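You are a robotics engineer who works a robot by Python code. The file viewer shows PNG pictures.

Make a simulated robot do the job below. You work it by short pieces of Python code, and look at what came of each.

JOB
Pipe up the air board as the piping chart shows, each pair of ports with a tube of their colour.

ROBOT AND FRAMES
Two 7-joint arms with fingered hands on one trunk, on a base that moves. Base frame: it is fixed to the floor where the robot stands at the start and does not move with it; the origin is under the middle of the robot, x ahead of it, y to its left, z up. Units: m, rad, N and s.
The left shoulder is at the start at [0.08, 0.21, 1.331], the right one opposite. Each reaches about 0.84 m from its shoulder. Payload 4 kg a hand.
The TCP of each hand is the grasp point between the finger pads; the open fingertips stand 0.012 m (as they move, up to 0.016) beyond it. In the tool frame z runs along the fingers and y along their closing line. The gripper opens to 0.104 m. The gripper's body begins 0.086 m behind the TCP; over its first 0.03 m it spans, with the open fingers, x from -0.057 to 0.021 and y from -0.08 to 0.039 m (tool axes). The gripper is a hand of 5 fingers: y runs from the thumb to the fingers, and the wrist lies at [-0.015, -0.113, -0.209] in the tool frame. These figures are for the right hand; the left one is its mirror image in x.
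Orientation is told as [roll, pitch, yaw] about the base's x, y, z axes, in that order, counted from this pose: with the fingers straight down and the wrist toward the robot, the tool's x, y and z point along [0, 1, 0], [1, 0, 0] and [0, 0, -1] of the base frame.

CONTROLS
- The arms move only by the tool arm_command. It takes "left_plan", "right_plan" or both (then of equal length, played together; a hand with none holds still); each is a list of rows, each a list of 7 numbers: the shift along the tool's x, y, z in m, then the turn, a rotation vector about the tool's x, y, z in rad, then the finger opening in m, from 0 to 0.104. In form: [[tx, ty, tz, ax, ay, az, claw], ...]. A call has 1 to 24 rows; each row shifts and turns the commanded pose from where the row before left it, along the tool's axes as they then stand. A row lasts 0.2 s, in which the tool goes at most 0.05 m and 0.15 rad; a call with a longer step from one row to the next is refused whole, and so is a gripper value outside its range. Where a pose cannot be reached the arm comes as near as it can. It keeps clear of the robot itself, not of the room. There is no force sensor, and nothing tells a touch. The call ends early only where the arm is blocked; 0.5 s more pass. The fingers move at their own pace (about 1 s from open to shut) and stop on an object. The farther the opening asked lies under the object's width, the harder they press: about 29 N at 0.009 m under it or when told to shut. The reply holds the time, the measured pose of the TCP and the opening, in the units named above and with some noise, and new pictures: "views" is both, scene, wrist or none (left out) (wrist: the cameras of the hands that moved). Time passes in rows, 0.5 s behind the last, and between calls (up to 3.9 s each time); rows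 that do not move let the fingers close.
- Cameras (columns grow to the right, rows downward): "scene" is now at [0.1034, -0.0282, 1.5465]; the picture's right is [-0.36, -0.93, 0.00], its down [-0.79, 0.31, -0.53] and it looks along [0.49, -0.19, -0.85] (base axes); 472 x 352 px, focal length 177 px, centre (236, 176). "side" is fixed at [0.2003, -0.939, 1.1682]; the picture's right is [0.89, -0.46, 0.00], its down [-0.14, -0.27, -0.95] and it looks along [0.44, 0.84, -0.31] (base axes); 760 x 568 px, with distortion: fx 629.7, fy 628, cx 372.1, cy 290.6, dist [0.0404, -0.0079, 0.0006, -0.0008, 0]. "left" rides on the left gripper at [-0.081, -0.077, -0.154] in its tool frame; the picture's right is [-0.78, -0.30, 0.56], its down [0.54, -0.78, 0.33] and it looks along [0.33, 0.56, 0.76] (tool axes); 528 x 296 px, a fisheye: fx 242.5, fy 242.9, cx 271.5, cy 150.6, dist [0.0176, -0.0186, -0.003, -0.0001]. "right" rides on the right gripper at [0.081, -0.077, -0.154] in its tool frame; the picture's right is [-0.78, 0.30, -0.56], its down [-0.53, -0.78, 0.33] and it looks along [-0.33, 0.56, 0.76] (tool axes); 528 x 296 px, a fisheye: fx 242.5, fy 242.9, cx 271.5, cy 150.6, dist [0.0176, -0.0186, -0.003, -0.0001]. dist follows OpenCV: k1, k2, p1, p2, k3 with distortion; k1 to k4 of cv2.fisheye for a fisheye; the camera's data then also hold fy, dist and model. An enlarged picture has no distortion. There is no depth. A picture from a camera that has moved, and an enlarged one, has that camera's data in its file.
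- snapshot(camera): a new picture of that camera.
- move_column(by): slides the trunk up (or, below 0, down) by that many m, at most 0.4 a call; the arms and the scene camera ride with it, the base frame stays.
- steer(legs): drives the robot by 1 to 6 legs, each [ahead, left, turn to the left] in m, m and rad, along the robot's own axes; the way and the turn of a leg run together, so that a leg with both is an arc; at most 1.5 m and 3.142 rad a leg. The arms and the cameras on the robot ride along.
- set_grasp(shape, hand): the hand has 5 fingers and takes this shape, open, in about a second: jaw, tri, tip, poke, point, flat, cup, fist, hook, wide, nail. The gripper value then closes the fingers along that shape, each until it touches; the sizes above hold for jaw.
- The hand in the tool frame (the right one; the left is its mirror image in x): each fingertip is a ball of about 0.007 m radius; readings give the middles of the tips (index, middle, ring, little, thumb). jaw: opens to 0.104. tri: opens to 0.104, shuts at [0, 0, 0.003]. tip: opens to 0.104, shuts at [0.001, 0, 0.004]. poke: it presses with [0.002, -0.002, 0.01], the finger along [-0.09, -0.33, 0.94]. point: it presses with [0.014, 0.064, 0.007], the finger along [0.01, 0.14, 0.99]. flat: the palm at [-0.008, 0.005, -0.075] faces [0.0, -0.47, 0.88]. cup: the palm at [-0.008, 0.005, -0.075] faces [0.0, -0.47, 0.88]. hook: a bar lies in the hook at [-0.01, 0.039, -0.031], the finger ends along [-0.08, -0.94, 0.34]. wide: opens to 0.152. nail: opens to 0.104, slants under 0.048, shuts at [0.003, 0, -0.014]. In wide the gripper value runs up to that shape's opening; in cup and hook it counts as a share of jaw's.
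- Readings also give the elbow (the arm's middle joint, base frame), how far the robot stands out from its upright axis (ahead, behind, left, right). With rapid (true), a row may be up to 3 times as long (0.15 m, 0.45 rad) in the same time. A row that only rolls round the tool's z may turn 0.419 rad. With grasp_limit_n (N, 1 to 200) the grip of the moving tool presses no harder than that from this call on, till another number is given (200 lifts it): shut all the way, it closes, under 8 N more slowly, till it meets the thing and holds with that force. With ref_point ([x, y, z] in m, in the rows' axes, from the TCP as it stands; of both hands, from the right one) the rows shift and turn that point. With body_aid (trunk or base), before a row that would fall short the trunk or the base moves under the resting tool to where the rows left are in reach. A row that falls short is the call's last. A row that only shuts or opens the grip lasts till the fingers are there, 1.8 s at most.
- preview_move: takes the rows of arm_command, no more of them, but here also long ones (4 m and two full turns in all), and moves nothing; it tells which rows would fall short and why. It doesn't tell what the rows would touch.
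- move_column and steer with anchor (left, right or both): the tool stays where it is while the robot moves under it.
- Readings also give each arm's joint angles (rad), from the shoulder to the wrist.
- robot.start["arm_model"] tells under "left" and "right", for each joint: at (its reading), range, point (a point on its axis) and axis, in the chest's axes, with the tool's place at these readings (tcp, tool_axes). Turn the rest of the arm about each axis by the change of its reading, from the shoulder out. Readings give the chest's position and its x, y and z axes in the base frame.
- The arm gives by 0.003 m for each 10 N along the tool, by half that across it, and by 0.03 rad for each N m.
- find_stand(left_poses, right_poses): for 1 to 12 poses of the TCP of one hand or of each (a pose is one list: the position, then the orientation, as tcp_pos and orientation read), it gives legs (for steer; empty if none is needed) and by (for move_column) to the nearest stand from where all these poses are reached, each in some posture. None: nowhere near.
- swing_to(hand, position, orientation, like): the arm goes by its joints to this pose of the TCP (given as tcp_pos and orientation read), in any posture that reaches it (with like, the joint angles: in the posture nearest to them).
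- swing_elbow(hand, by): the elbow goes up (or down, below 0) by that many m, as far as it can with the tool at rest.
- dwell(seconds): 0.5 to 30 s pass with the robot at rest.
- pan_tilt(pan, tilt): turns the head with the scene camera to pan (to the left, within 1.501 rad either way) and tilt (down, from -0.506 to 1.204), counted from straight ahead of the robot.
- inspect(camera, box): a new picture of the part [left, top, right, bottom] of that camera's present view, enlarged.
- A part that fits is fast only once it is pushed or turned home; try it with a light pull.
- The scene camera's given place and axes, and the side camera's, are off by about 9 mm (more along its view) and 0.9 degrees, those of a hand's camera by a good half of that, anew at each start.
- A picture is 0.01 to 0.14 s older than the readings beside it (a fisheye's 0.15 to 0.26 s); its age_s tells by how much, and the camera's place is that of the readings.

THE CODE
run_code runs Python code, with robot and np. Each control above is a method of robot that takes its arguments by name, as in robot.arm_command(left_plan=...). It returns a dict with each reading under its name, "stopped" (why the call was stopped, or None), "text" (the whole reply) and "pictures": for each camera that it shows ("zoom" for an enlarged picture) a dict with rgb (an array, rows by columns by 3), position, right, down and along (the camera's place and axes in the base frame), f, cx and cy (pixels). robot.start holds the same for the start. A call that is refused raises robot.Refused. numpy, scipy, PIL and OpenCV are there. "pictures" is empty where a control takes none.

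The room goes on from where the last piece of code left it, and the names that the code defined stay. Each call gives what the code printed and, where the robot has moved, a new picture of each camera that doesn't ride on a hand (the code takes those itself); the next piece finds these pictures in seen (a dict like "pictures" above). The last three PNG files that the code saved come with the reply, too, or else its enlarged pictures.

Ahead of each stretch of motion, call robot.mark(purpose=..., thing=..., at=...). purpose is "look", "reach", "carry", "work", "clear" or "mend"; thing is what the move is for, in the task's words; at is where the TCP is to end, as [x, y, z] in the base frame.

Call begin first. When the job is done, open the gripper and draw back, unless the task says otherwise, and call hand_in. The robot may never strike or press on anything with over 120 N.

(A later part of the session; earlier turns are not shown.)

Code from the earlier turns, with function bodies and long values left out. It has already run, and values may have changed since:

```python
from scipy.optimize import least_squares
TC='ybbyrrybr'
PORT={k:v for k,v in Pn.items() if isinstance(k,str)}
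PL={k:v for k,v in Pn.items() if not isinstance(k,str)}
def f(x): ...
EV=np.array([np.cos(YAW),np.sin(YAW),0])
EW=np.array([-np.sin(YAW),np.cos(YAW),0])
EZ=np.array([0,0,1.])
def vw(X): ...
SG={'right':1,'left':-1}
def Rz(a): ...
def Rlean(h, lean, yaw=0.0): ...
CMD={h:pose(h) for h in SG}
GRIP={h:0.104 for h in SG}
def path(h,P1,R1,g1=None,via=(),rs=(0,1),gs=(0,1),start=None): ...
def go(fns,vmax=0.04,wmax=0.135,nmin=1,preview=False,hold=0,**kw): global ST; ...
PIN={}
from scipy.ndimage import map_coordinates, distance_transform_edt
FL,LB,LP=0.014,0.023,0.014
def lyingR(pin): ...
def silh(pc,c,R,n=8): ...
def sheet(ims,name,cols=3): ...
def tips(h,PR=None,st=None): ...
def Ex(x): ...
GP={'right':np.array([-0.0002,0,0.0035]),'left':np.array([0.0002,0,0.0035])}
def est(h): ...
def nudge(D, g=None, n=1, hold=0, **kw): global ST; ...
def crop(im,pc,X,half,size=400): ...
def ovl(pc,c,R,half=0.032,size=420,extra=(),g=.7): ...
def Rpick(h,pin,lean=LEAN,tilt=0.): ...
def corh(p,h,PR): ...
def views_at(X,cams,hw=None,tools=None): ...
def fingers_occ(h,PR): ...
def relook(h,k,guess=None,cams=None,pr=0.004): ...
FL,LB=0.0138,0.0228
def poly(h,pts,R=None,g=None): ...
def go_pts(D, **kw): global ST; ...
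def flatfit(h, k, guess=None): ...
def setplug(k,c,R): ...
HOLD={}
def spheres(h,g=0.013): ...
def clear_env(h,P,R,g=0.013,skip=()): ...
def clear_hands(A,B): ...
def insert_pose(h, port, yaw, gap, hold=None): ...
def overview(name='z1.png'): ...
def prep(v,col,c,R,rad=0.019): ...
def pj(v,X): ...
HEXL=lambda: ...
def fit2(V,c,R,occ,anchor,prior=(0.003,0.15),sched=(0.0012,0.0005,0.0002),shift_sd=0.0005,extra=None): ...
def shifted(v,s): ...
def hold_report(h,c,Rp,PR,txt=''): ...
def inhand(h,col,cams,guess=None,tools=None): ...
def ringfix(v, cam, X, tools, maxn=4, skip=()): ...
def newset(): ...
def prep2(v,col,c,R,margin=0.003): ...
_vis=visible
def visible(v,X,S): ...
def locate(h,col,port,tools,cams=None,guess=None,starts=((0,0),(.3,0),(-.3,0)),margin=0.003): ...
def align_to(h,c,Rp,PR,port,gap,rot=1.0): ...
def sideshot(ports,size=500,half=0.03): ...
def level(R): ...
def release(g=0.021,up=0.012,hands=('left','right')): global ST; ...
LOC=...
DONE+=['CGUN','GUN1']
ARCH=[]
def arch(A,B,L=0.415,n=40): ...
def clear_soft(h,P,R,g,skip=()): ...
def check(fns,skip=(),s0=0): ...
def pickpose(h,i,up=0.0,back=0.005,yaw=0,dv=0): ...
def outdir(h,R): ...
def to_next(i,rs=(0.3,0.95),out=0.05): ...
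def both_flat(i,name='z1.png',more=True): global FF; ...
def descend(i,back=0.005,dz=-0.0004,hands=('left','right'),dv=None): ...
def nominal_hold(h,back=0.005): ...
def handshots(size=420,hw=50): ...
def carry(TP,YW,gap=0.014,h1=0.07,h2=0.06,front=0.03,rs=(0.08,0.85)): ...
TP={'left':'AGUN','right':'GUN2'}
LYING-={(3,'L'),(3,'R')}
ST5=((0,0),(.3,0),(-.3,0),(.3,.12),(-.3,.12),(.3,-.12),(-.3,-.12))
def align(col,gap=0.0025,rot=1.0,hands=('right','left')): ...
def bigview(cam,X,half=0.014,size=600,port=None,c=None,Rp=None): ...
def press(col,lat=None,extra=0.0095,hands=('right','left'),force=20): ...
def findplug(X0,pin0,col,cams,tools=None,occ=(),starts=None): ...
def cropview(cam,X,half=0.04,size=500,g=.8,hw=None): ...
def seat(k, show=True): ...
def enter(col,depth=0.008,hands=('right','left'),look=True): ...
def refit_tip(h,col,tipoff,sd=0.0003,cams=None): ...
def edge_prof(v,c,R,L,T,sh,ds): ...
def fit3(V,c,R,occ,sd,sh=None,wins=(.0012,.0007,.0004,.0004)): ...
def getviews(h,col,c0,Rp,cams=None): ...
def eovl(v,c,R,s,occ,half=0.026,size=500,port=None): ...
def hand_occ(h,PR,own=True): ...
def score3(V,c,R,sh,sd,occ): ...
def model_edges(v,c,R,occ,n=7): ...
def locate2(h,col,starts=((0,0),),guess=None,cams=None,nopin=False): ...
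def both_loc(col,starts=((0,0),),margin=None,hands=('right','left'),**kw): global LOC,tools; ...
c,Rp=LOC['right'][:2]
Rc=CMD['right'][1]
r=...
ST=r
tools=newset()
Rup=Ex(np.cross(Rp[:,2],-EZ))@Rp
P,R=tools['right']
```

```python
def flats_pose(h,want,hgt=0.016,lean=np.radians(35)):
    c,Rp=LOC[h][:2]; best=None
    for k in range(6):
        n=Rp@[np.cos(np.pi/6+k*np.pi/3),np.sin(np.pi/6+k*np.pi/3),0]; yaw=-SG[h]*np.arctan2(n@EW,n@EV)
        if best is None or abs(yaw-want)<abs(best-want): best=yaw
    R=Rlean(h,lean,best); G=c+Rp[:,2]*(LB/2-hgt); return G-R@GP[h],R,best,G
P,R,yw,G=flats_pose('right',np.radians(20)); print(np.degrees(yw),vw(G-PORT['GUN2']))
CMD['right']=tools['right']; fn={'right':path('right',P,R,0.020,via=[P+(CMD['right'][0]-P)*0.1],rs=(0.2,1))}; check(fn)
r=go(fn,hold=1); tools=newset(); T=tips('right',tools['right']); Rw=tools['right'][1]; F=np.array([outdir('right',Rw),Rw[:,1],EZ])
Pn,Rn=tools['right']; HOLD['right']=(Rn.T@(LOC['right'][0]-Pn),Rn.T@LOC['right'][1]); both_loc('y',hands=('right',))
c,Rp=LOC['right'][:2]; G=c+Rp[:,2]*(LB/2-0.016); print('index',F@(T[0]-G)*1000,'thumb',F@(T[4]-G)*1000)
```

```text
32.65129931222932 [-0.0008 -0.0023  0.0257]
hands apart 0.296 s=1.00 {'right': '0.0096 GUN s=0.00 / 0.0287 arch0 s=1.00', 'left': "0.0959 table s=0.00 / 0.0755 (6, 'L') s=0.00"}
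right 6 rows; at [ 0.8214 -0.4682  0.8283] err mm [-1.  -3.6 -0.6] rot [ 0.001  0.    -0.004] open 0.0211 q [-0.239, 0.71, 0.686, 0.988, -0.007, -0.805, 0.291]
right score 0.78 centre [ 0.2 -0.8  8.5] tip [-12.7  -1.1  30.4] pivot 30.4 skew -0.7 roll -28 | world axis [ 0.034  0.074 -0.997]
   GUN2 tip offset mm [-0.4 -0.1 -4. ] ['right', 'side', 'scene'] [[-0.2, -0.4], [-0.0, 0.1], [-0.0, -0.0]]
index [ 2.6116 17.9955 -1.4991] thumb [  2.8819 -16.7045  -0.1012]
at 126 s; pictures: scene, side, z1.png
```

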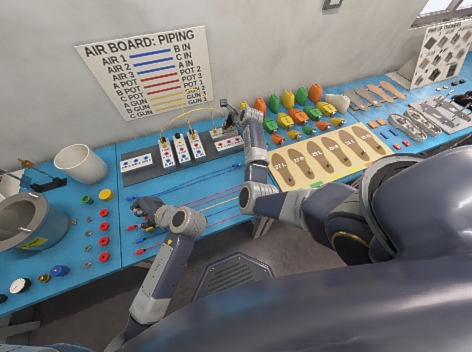

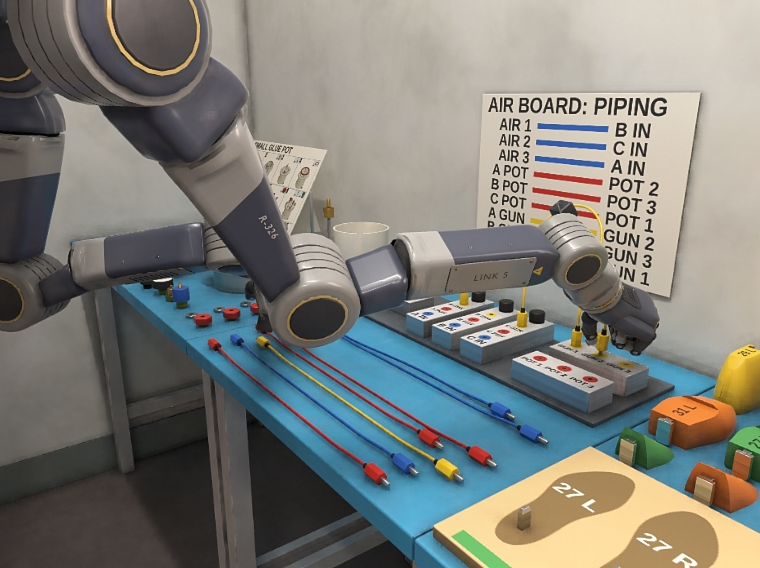

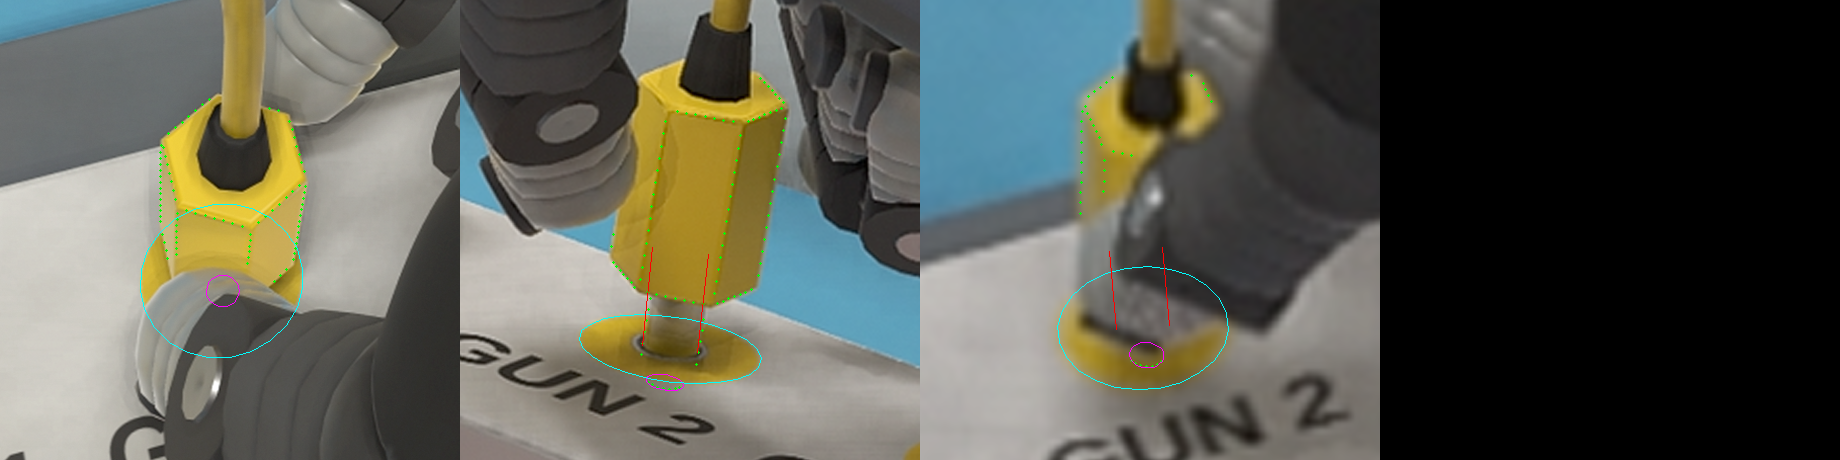

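```python
CMD['right']=tools['right']; robot.mark(purpose='work',thing='yellow plug into GUN 2',at=[float(x) for x in PORT['GUN2']+EZ*0.018])
r=nudge({'right':-F[0]*0.0032-F[1]*0.0005+EZ*0.0005},g=0.0,grasp_limit_n=10); print(r['right_fingertips'][0::4])
Pn,Rn=est('right')[0]; HOLD['right']=(Rn.T@(LOC['right'][0]-Pn),Rn.T@LOC['right'][1]); both_loc('y',hands=('right',))
def gripinfo(h):
    c,Rp=LOC[h][:2]; T=tips(h,tools[h]); m=(T[0]+T[4])/2; a=Rp[:,2]; al=(m-c)@a; lat=m-c-a*al; G=c+a*al
    print(h,'pinch %.1f mm above the front face, outward of axis %.1f'%((LB/2-al)*1000,lat@outdir(h,tools[h][1])*1000),'axis at pinch over port',np.round(vw(G-PORT[TP[h]])*1000,1)); return G-PORT[TP[h]]
G=gripinfo('right')
```

```text
right asked [1.3 3.  0.5] moved [1.6 3.8 1.2] rot [-0.001  0.002  0.003] open 0.0118 
[[0.0011, 0.0108, 0.0044], [0.0001, -0.0129, 0.0025]]
right score 0.76 centre [-3.4 -0.6  6.5] tip [-16.3  -1.   28.4] pivot 30.5 skew -0.9 roll -26 | world axis [ 0.029  0.075 -0.997]
   GUN2 tip offset mm [-0.4 -0.1 -3.8] ['right', 'side', 'scene'] [[0.2, -0.4], [-0.0, 0.1], [-0.1, -0.1]]
right pinch 16.0 mm above the front face, outward of axis -1.9 axis at pinch over port [-1.3 -2.3 26.1]
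at 127 s; pictures: scene, side, z1.png
```

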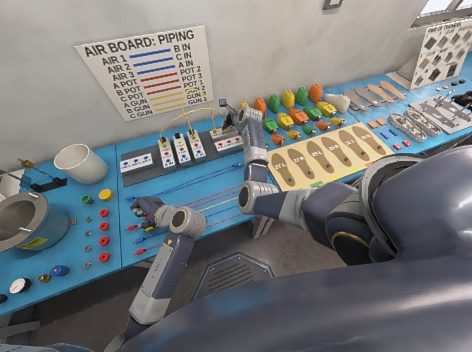

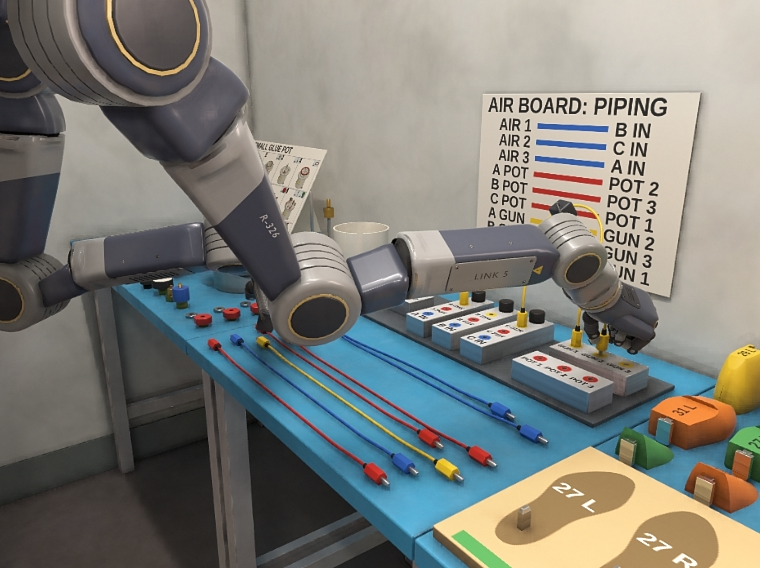

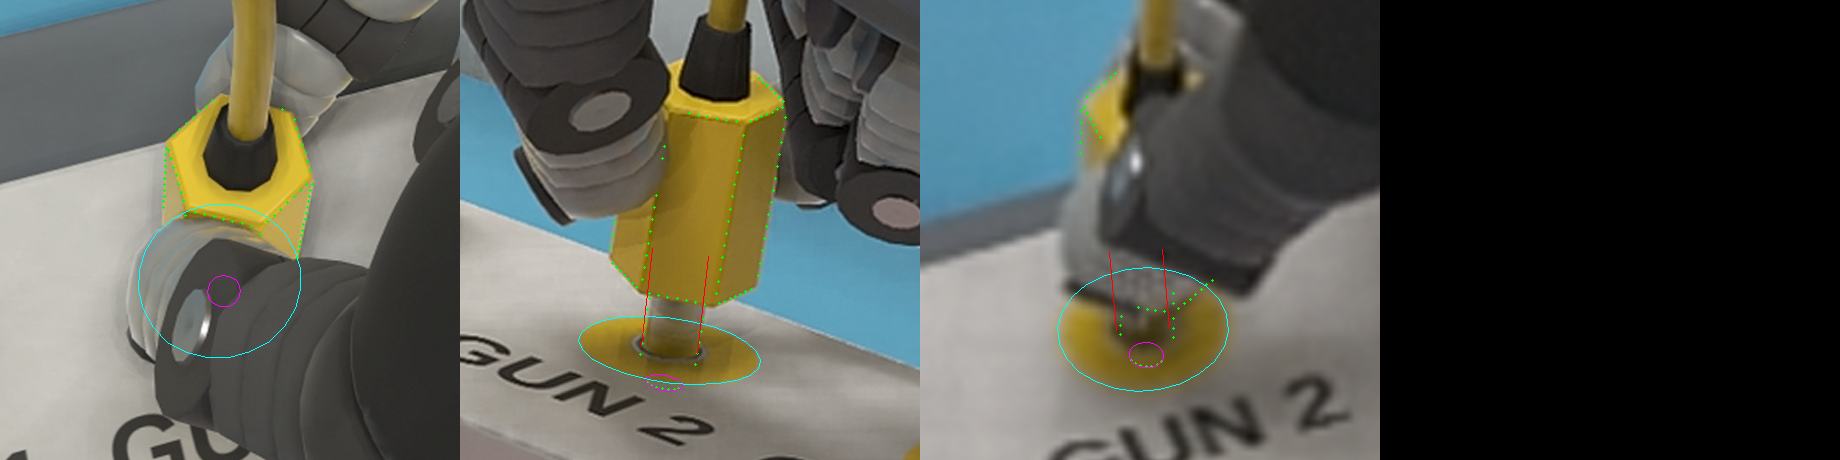

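```python
def press(col,lat=None,extra=0.0085,hands=('right','left'),f1=11,f2=18,first=0.009):
    D={};D2={}
    for h in hands:
        P=CMD[h][0]; L=(lat or {}).get(h,np.zeros(3)); tot=0.013+LOC[h][3][2]+extra
        D[h]=[P+L*0.8-EZ*0.001,P+L-EZ*first*0.55,P+L-EZ*first]; D2[h]=[P+L-EZ*(first+(tot-first)*t) for t in(.3,.7,1)]
    r=go_pts(D,grasp_limit_n=f1)
    if min(r[h+'_gripper_width'] for h in hands)<0.005: print('grip lost?'); return
    r=go_pts(D2,grasp_limit_n=f2); print(r['left_fingertips'][0::4],r['right_fingertips'][0::4])
    after_press(col,hands)
def after_press(col,hands=('right','left')):
    tl={k:est(k)[0] for k in SG}
    for h in hands:
        P,R=tl[h]; c,Rp=HOLD[h]; Rw=R@Rp; HOLD[h]=(R.T@(PORT[TP[h]]+EZ*max(0.0124,(P+R@c)[2]-PORT[TP[h]][2]+0.001)-P),R.T@Ex(np.cross(Rw[:,2],-EZ))@Rw)
        print(h,'tips over port',[np.round(vw(t-PORT[TP[h]])*1000,1) for t in tips(h,tl[h])[[0,4]]])
    both_loc(col,starts=((0,0),(.25,0),(-.25,0)),hands=hands,nopin=True)
press('y',{'right':EV*0.0006+EW*0.002},hands=('right',)); sheet(sideshot(['GUN2'],500,0.028),'z2.png',2)
```

```text
right at [ 0.8229 -0.4628  0.8224] err mm [-0.1 -0.3  2.4] rot [ 0.001 -0.003  0.001] open 0.0109 
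right at [ 0.8232 -0.462   0.8205] err mm [0.2 0.5 9.2] rot [ 0.002 -0.007 -0.003] open 0.0104 
[[-0.0004, 0.0179, 0.0041], [-0.0005, -0.0184, 0.0034]] [[0.0038, 0.01, 0.0042], [0.0009, -0.0112, 0.0021]]
right tips over port [array([10.9, -2. , 19.9]), array([-8.8,  6.5, 19.8])]
right score 0.79 centre [-1.2 -0.1  5.4] tip [-16.9  -0.8  25.3] pivot 38.2 skew -1.6 roll -22 | world axis [-0.044 -0.031 -0.999]
   GUN2 tip offset mm [-0.5 -0.2 -9.4] ['right', 'side', 'scene'] [[-0.2, -0.3], [-0.0, 0.0], [0.0, 0.0]]
at 129 s; pictures: scene, side, z1.png, z2.png
```

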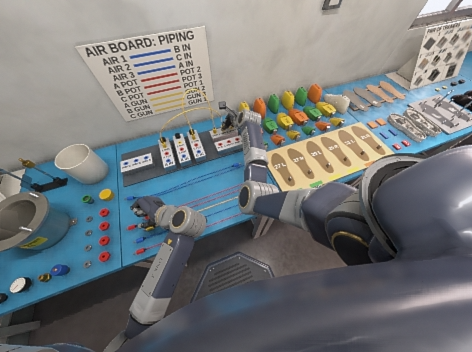

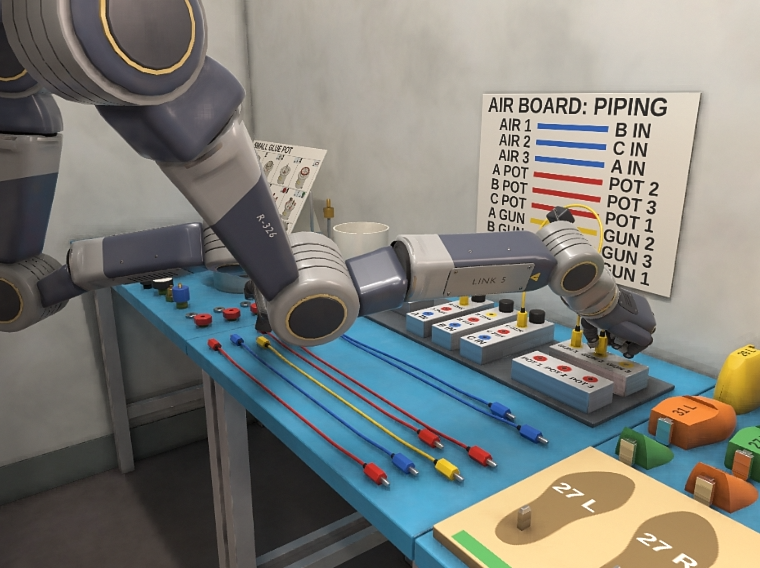

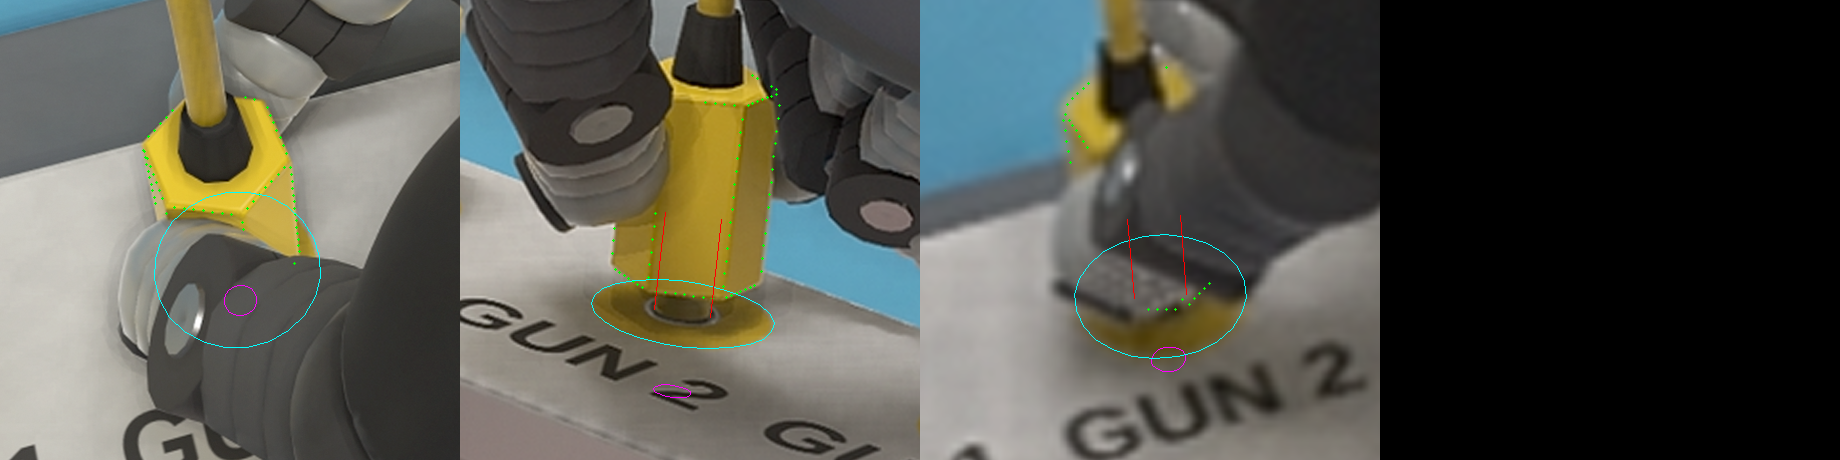

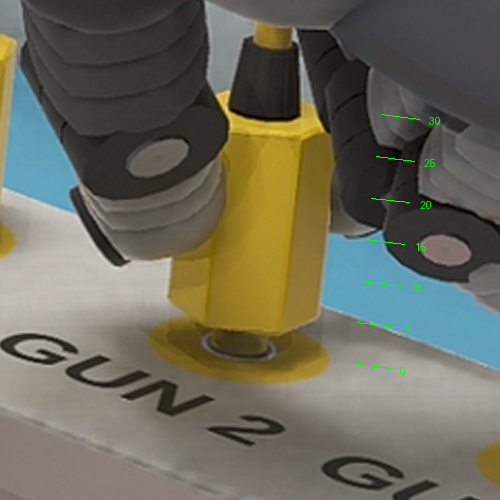

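```python
def unjam(col,hands,gain=1.4,more=0.003):
    D={}
    for h in hands:
        a=LOC[h][1][:,2]*[1,1,0]; L=a*0.027*gain; rest=max(0,0.013+LOC[h][3][2]); P=CMD[h][0]; print(h,'shift',np.round(vw(L)*1000,1),'rest',round(rest*1000,1))
        D[h]=[P+L*.6,P+L-EZ*rest*.4,P+L-EZ*(rest*.7+more*.3),P+L-EZ*(rest+more*.3)]
    r=go_pts(D); print(r['left_fingertips'][0::4],r['right_fingertips'][0::4]); after_press(col,hands)
unjam('y',('right',))
```

```text
right shift [-1.7 -1.2 -0. ] rest 3.6
right at [ 0.8234 -0.4626  0.8164] err mm [2.2 1.2 9.7] rot [ 0.002 -0.007 -0.003] open 0.0103 
[[-0.0004, 0.0179, 0.0041], [-0.0005, -0.0184, 0.0034]] [[0.0038, 0.01, 0.0042], [0.0018, -0.0122, 0.0023]]
right tips over port [array([10.8, -3. , 15.5]), array([-9.3,  6.8, 15.7])]
right score 0.76 centre [-0.8 -0.6  5.2] tip [-16.1  -1.3  25.5] pivot 36.9 skew -1.6 roll -23 | world axis [-0.033 -0.012 -0.999]
   GUN2 tip offset mm [ -0.7  -0.2 -13.5] ['right', 'side', 'scene'] [[-0.3, -0.3], [-0.0, 0.0], [0.0, -0.1]]
at 130 s; pictures: scene, side, z1.png
```

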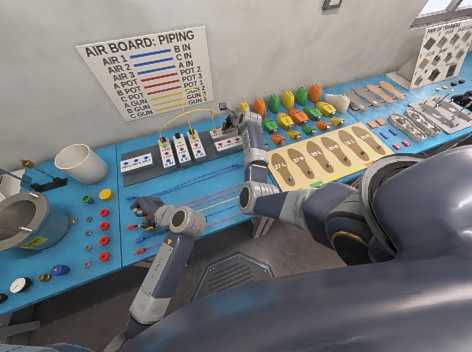

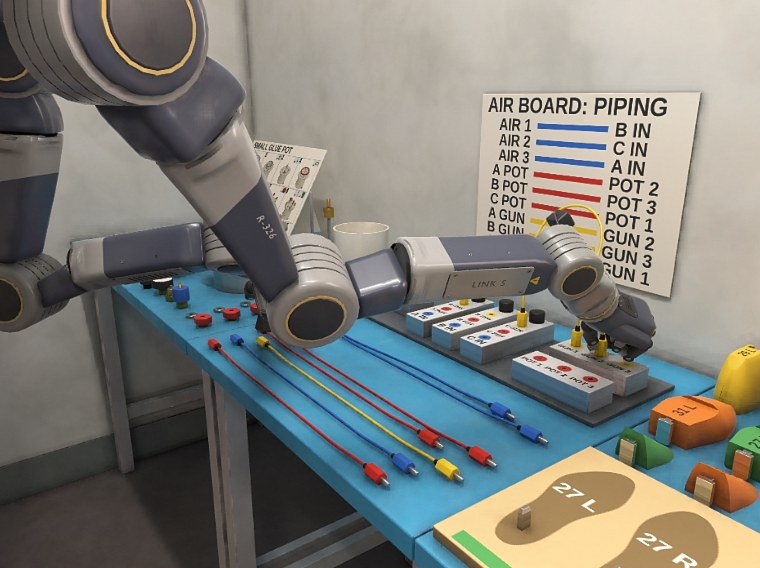

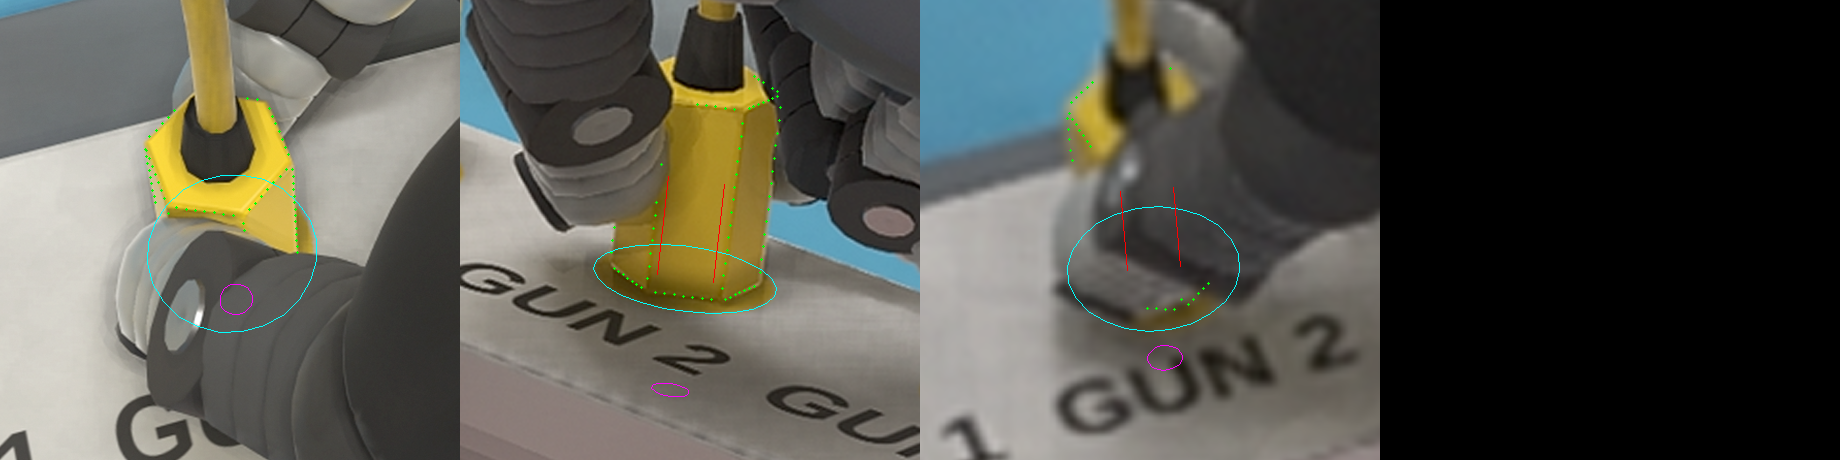

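```python
def release(g=0.021,up=0.010,hands=('left','right'),pull=0.0015):
    global ST
    pl={}
    for h in hands:
        P,R=est(h)[0]; d=(P-CMD[h][0])*np.array([.6,.6,1])+EZ*pull; Rc=CMD[h][1]
        pl[h]=[[*map(float,Rc.T@d*0.6),0,0,0,GRIP[h]],[*map(float,Rc.T@d*0.4),0,0,0,GRIP[h]],[0,0,0,0,0,0,GRIP[h]],[0,0,0,0,0,0,g],[*map(float,Rc.T@(EZ*up+outdir(h,Rc)*0.004)),0,0,0,g]]
    r=robot.arm_command(**{h+'_plan':p for h,p in pl.items()}); ST=r
    for h in hands: GRIP[h]=g; CMD[h]=est(h)[0]; print(h,r[h+'_gripper_width'],[np.round(vw(t-PORT[TP[h]])*1000,1) for t in tips(h,CMD[h])[[0,4]]],r['stopped'] or '')
    return r
robot.mark(purpose='clear',thing='second yellow tube',at=[float(x) for x in PORT['GUN2']+EZ*0.04])
r=release(hands=('right',)); sheet([seat('GUN2')],'z1.png',1)
DONE.append('GUN2'); ARCH.append(arch(PORT['AGUN'],PORT['GUN2'])); CMD['left']=est('left')[0]
fn=to_next(6); P,R=pickpose('left',6,up=0.022); fn['left']=path('left',P,R,0.023,via=[CMD['left'][0],CMD['left'][0],P+EZ*0.04])
check(fn,skip=[(6,'L'),(6,'R')]); check({h:path(h,*pickpose(h,6),start=fn[h](1.)[:2]) for h in SG},skip=[(6,'L'),(6,'R')]); go(fn,preview=True)
```

```text
right 0.0215 [array([ 13.6, -10.9,  27. ]), array([-16.1,   7. ,  27. ])] 
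GUN2 gap mm 1.1  fit 0.06
hands apart 0.005 s=1.00 {'right': '0.0020 GUN2 s=0.00 / 0.0081 arch1 s=0.00', 'left': "0.0279 table s=1.00 / 0.0178 (4, 'L') s=1.00"}
hands apart 0.005 s=0.03 {'right': "0.0060 table s=1.00 / -0.0024 (7, 'R') s=1.00", 'left': "0.0059 table s=1.00 / 0.0044 (4, 'L') s=1.00"}
17 rows: every row is in reach
left fingertips at the last pose, as now bent (base frame): [[0.506, 0.012, 0.791], [0.489, -0.028, 0.828], [0.485, -0.026, 0.845], [0.484, -0.025, 0.858], [0.469, 0.006, 0.792]]
right fingertips at the last pose, as now bent (base frame): [[0.567, -0.431, 0.787], [0.541, -0.396, 0.826], [0.538, -0.398, 0.844], [0.537, -0.4, 0.856], [0.532, -0.435, 0.788]]
at 132 s; pictures: scene, side, z1.png
```

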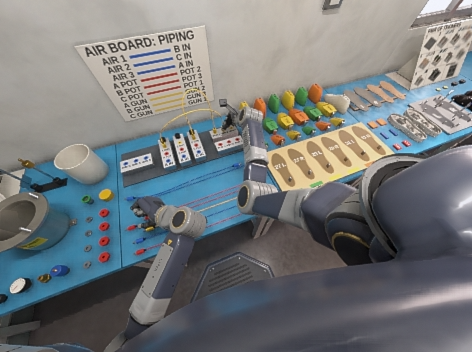

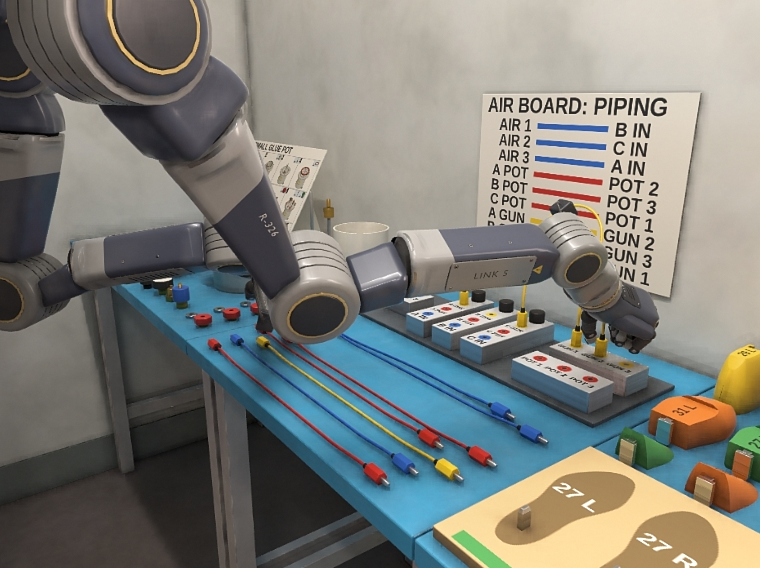

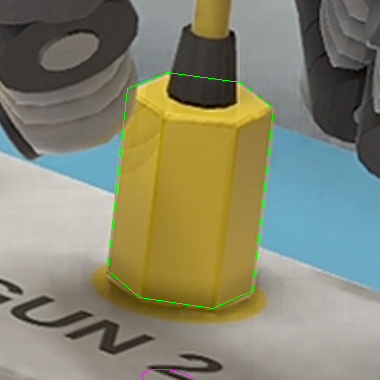

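```python
def flatfit(h,k,guess=None):
    # lying plug in the hand camera: only its sideways place, height and yaw are free
    X=PL[k] if guess is None else guess; PR=est(h)[0]; v=views_at(X,[h],hw=46,tools={h:PR})[0]; T=tips(h,PR); a=PIN[k].copy(); Rl=lyingR(a); sd=np.cross(EZ,a)
    prep(v,TC[k[0]],X,Rl); occ=hand_occ(h,PR)+[(X-a*(LB/2+z),.0045) for z in(.002,.006,.011,.016)]+[(PL[j]+PIN[j]*z,.009) for j in LYING if j!=k for z in(-.008,0,.008)]
    L=silh(v,X,Rl,10); L=L[_vis(v,X+L@Rl.T,occ)]
    def f(x): return map_coordinates(v['D'],pj(v,X+sd*x[0]+EZ*x[1]+L@(Rz(x[2])@Rl).T)[:,::-1].T,order=1,mode='nearest')*v['mm']
    g=np.arange(-.004,.0041,.0005); x0=min(([p,q,0] for p in g for q in g[2:-2]),key=lambda x:np.minimum(np.abs(f(x)),.0008).sum())
    s=least_squares(lambda x:np.r_[f(x)/.0002,x[2]/.02],x0,loss='cauchy',x_scale=[.001,.001,.03],diff_step=None,jac='3-point'); x=s.x
    c=X+sd*x[0]+EZ*x[1]; R=Rz(x[2])@Rl
    print(k,'n %d q %.2f'%(len(L),np.mean(np.abs(f(x))<.0003)),'moved mm',np.round(vw(c-PL[k])*1000,1),'yaw %.3f'%x[2],'| index',np.round(vw(T[0]-c)*1000,1),'thumb',np.round(vw(T[4]-c)*1000,1))
    return c,R,ovl(v,c,R,extra=[(T[0],.0075),(T[4],.0075)]),PR
fn['right']=(lambda P0_,R0_,P,R:path('right',P,R,0.021,via=[P0_+outdir('right',R0_)*0.05+EZ*0.04,P0_+outdir('right',R0_)*0.05+EZ*0.06-EV*0.08,P+EZ*0.12+EV*0.02,P+EZ*0.06],rs=(.3,.95)))(*CMD['right'],*pickpose('right',6,up=0.022,dv=0.001))
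robot.mark(purpose='reach',thing='third yellow tube',at=[float(a) for a in pickpose('right',6)[0]])
r=go(fn,hold=1); both_flat(6)
```

```text
right 18 rows; at [ 0.4834 -0.5043  0.7893] err mm [-1.7 -1.3 -2. ] rot [ 0.001 -0.003 -0.002] open 0.0211 q [-0.906, -0.22, 0.215, 1.717, -1.054, -1.496, 0.442]
left 18 rows; at [ 0.4835 -0.0625  0.7917] err mm [-2.6 -0.2  0.5] rot [0.001 0.003 0.002] open 0.0234 q [-0.421, -0.115, -0.326, 1.646, -1.131, -1.56, 0.428]
(6, 'R') n 66 q 0.62 moved mm [ 0.1 -0.  -1.1] yaw 0.009 | index [17.3  2.6 21.1] thumb [-18.1   4.1  21.3]
(6, 'L') n 67 q 0.75 moved mm [-0.2  0.  -1.1] yaw -0.013 | index [15.9 -5.8 22.7] thumb [-20.4  -6.3  23.2]
at 136 s; pictures: scene, side, z1.png
```

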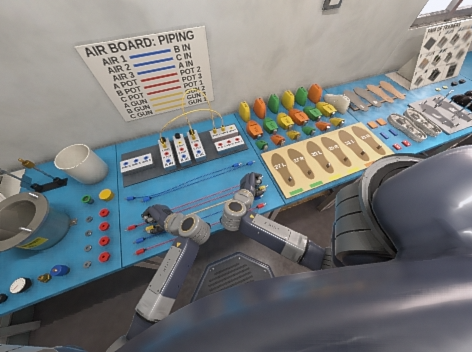

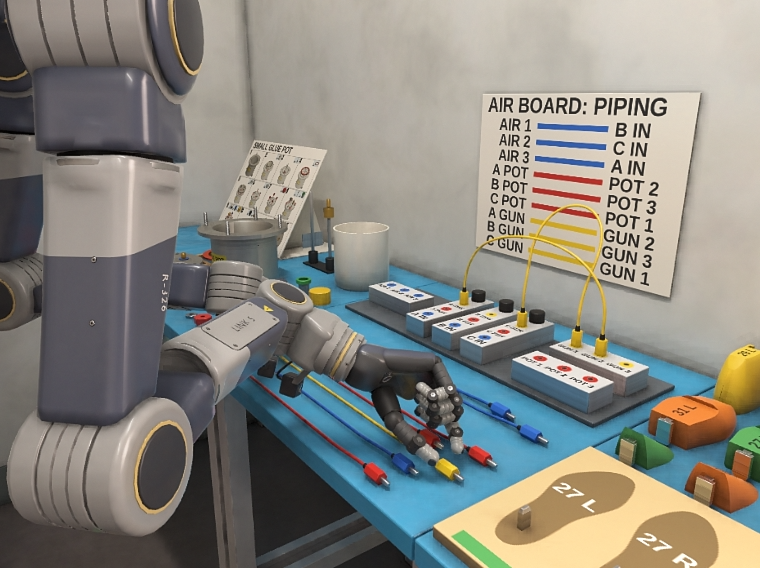

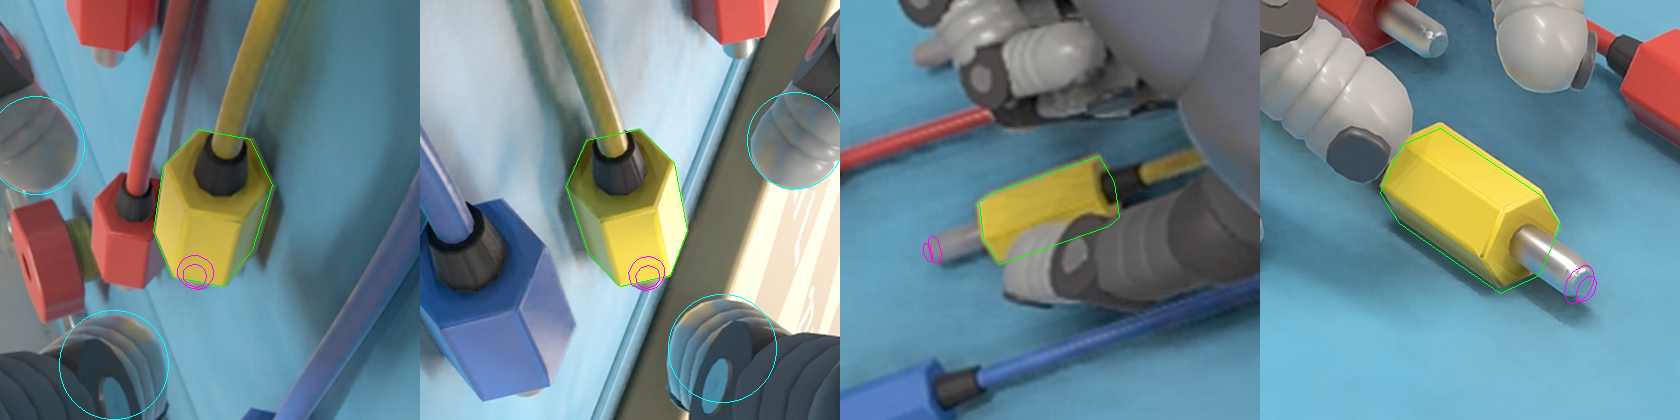

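```python
r=descend(6,back=0.0045,dv={'right':0.0007}); both_flat(6)
```

```text
left at [ 0.4872 -0.0623  0.7693] err mm [ 1.3 -0.5  1.7] rot [ 0. -0.  0.] open 0.0234 
right at [ 0.4864 -0.5016  0.7687] err mm [1.5 1.9 0.9] rot [-0.    -0.001 -0.001] open 0.0211 
(6, 'R') n 29 q 0.34 moved mm [-3.1  0.   2.5] yaw 0.002 | index [23.   6.6 -3.2] thumb [-12.4   8.1  -3. ]
(6, 'L') n 35 q 0.74 moved mm [ 1.4 -0.  -2.3] yaw -0.038 | index [17.8 -5.3  1.6] thumb [-18.5  -5.9   2. ]
at 137 s; pictures: scene, side, z1.png
```

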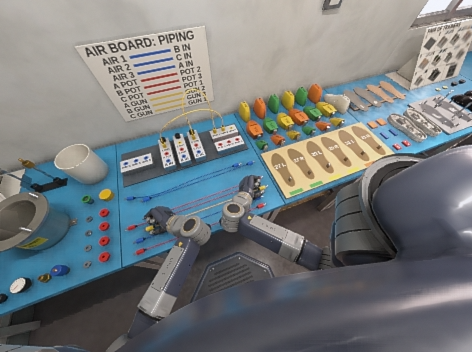

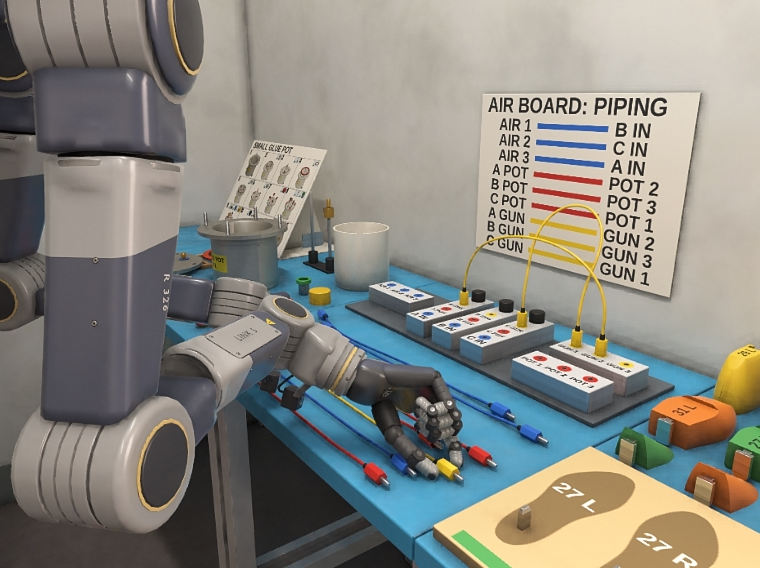

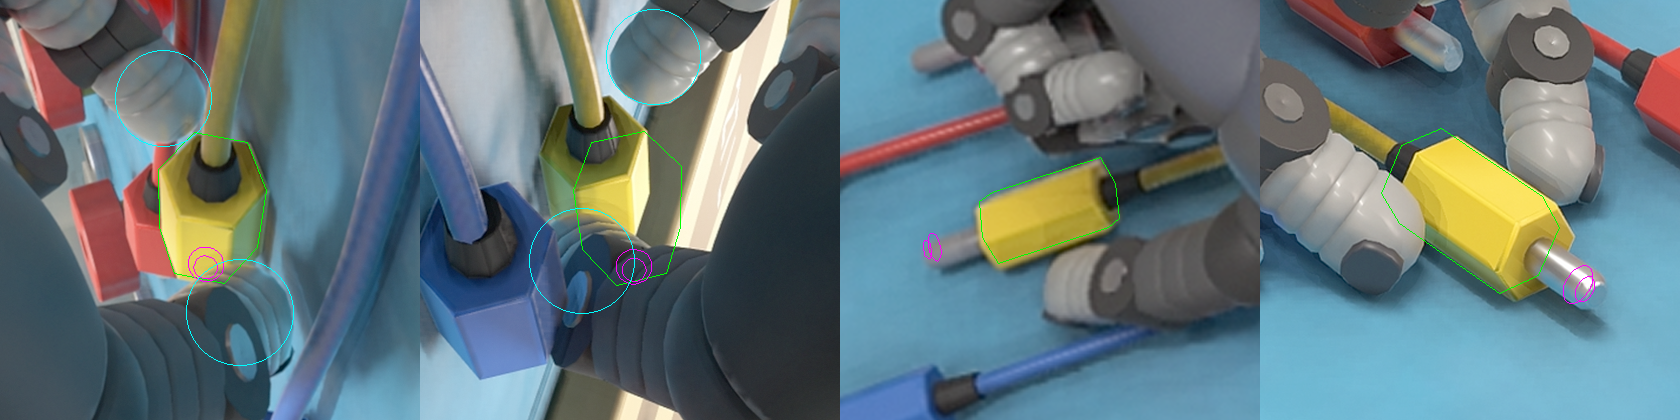

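```python
r=nudge({'right':-EW*0.0022-EV*0.0015+EZ*0.0003,'left':-EZ*0.0007},g=0.0,grasp_limit_n=6); print(r['left_fingertips'][0::4],r['right_fingertips'][0::4])
for h in SG: CMD[h]=est(h)[0]
TP={'left':'BGUN','right':'GUN3'}; LYING-={(6,'L'),(6,'R')}
for yw in(45,55,65,75):
    YW={'left':np.radians(yw),'right':np.radians(15)}; fn=carry(TP,YW,rs=(0.0,0.72)); print(yw); check(fn,s0=.3); check({h:path(h,*insert_pose(h,TP[h],YW[h],-0.013),start=fn[h](1.)[:2]) for h in SG})
sheet(handshots(),'z1.png',2)
```

```text
right asked [-1.5 -2.2  0.3] moved [-2.6 -1.1  1.9] rot [ 0.    -0.002  0.   ] open 0.0017 
left asked [ 0.   0.  -0.7] moved [-0.1 -0.2  0.4] rot [ 0.    -0.    -0.003] open 0.0113 
[[-0.0001, 0.0145, 0.0047], [0.0005, -0.014, 0.0031]] [[0.0001, 0.0124, 0.006], [-0.0004, -0.0148, 0.0034]]
45
hands apart 0.041 s=0.30 {'right': '0.0307 GUN2 s=1.00 / 0.0314 arch1 s=1.00', 'left': '0.0212 AGUN s=1.00 / -0.0076 arch1 s=0.96'}
hands apart 0.175 s=0.05 {'right': '0.0091 GUN s=1.00 / 0.0308 arch1 s=0.53', 'left': '0.0060 knobB s=1.00 / -0.0059 arch1 s=0.00'}
55
hands apart 0.035 s=0.30 {'right': '0.0307 GUN2 s=1.00 / 0.0314 arch1 s=1.00', 'left': '0.0241 knobB s=1.00 / -0.0023 arch1 s=1.00'}
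hands apart 0.163 s=0.05 {'right': '0.0091 GUN s=1.00 / 0.0308 arch1 s=0.53', 'left': '0.0082 knobB s=1.00 / -0.0023 arch1 s=0.00'}
65
hands apart 0.031 s=0.30 {'right': '0.0307 GUN2 s=1.00 / 0.0314 arch1 s=1.00', 'left': '0.0253 knobB s=1.00 / 0.0042 arch1 s=1.00'}
hands apart 0.153 s=0.98 {'right': '0.0091 GUN s=1.00 / 0.0308 arch1 s=0.53', 'left': '0.0092 B s=1.00 / 0.0042 arch1 s=0.00'}
75
hands apart 0.031 s=0.30 {'right': '0.0307 GUN2 s=1.00 / 0.0314 arch1 s=1.00', 'left': '0.0267 knobB s=1.00 / 0.0094 arch1 s=0.93'}
hands apart 0.123 s=0.05 {'right': '0.0091 GUN s=1.00 / 0.0308 arch1 s=0.53', 'left': '0.0092 B s=1.00 / 0.0106 arch1 s=0.00'}
at 138 s; pictures: scene, side, z1.png
```

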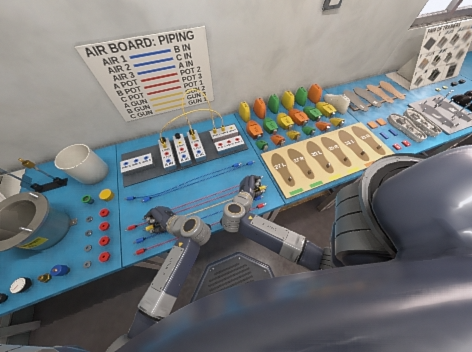

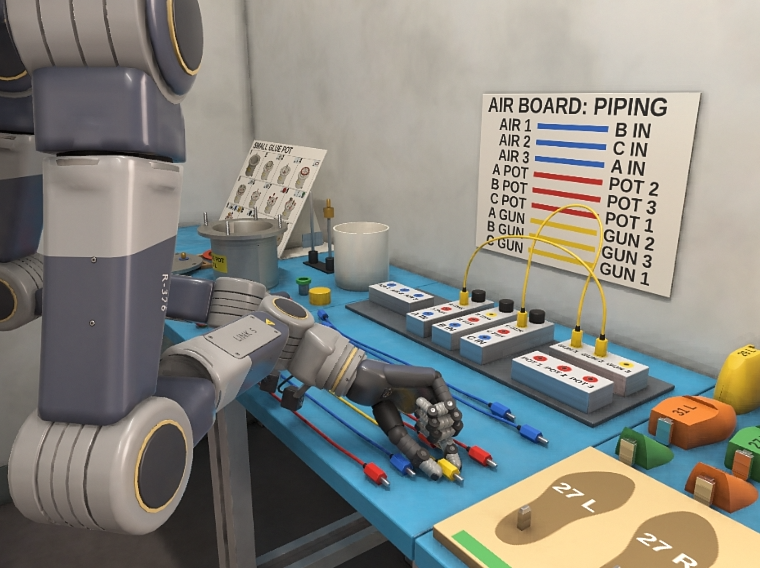

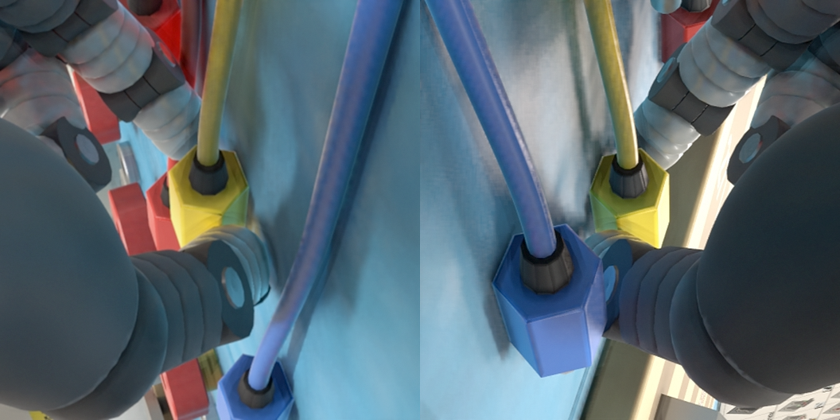

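```python
import inspect as _i
YW={'left':np.radians(68),'right':np.radians(15)}; fn=carry(TP,YW,rs=(0.0,0.72)); check(fn); go(fn,preview=True)
print(TP,LYING,DONE,GRIP)
for h in SG: print(h,vw(CMD[h][0]),vw(fn[h](1.)[0]))
```

```text
hands apart 0.004 s=0.00 {'right': "0.0070 table s=0.00 / 0.0007 (7, 'R') s=0.00", 'left': '0.0063 table s=0.00 / 0.0059 arch1 s=0.93'}
17 rows: every row is in reach
left fingertips at the last pose, as now bent (base frame): [[0.853, -0.113, 0.843], [0.812, -0.123, 0.88], [0.794, -0.121, 0.878], [0.781, -0.119, 0.877], [0.845, -0.141, 0.844]]
right fingertips at the last pose, as now bent (base frame): [[0.901, -0.383, 0.84], [0.879, -0.419, 0.88], [0.874, -0.436, 0.876], [0.872, -0.45, 0.875], [0.873, -0.381, 0.842]]
{'left': 'BGUN', 'right': 'GUN3'} {(8, 'L'), (8, 'R'), (5, 'R'), (5, 'L'), (1, 'R'), (1, 'L'), (4, 'R'), (7, 'R'), (2, 'R'), (4, 'L'), (7, 'L'), (2, 'L')} ['CGUN', 'GUN1', 'AGUN', 'GUN2'] {'right': 0.0, 'left': 0.0}
right [ 0.4842 -0.5025  0.7702] [ 0.8236 -0.5045  0.8476]
left [ 0.4873 -0.0629  0.7697] [ 0.8215 -0.2463  0.8476]
at 138 s; pictures: scene, side
```

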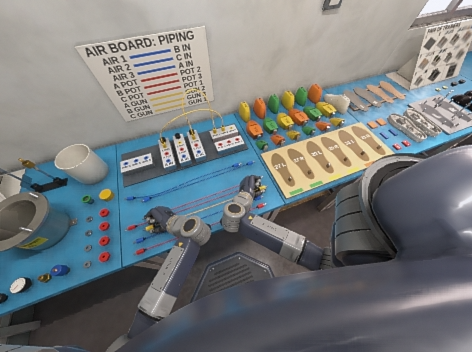

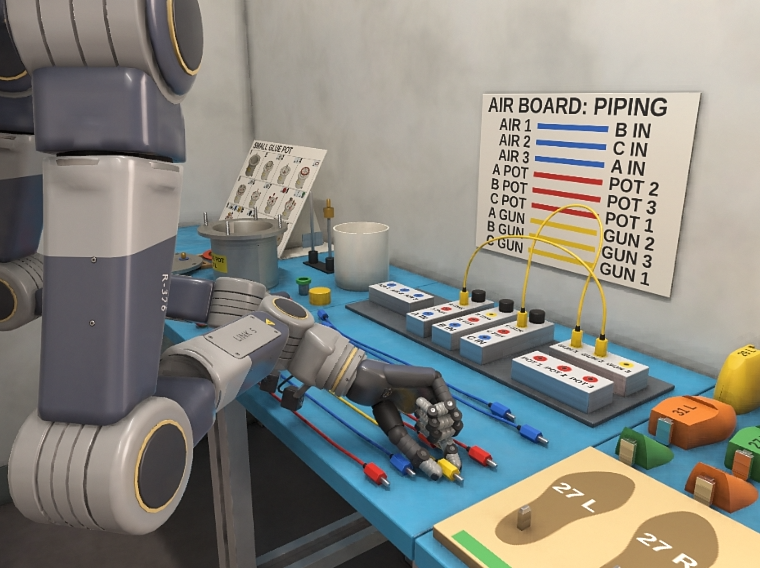

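```python
robot.mark(purpose="carry",thing="yellow tube to B GUN and GUN 3",at=[float(x) for x in fn['left'](1.)[0]])
go(fn,hold=1); both_loc('y',ST5)
```

```text
right 18 rows; at [ 0.8225 -0.5042  0.8474] err mm [-1.1  0.4 -0.2] rot [-0.004 -0.004  0.002] open 0.0072 q [-0.033, 0.888, 0.794, 0.791, 0.169, -1.031, -0.276]
left 18 rows; at [ 0.8179 -0.2456  0.8478] err mm [-3.6  0.6  0.2] rot [-0.     0.004 -0.002] open 0.013 q [-0.466, 0.88, -0.101, 0.654, -0.724, -1.168, 2.115]
right score 0.79 centre [-3.  -0.9  7.6] tip [-18.3  -1.5  27.9] pivot 36.9 skew -1.2 roll -8 | world axis [-0.026 -0.032 -0.999]
   GUN3 tip offset mm [-2.  -1.1 14.1] ['right', 'side', 'scene'] [[0.5, -0.7], [-0.1, 0.1], [0.0, -0.1]]
left score 0.80 centre [2.7 0.4 7.2] tip [18.1  0.1 27.4] pivot 37.5 skew -0.8 roll 8 | world axis [-0.049  0.003 -0.999]
   BGUN tip offset mm [-3.8  0.7 14.7] ['left', 'right', 'side'] [[0.4, 0.2], [1.0, -0.2], [-0.1, -0.1]]
at 143 s; pictures: scene, side, z1.png
```

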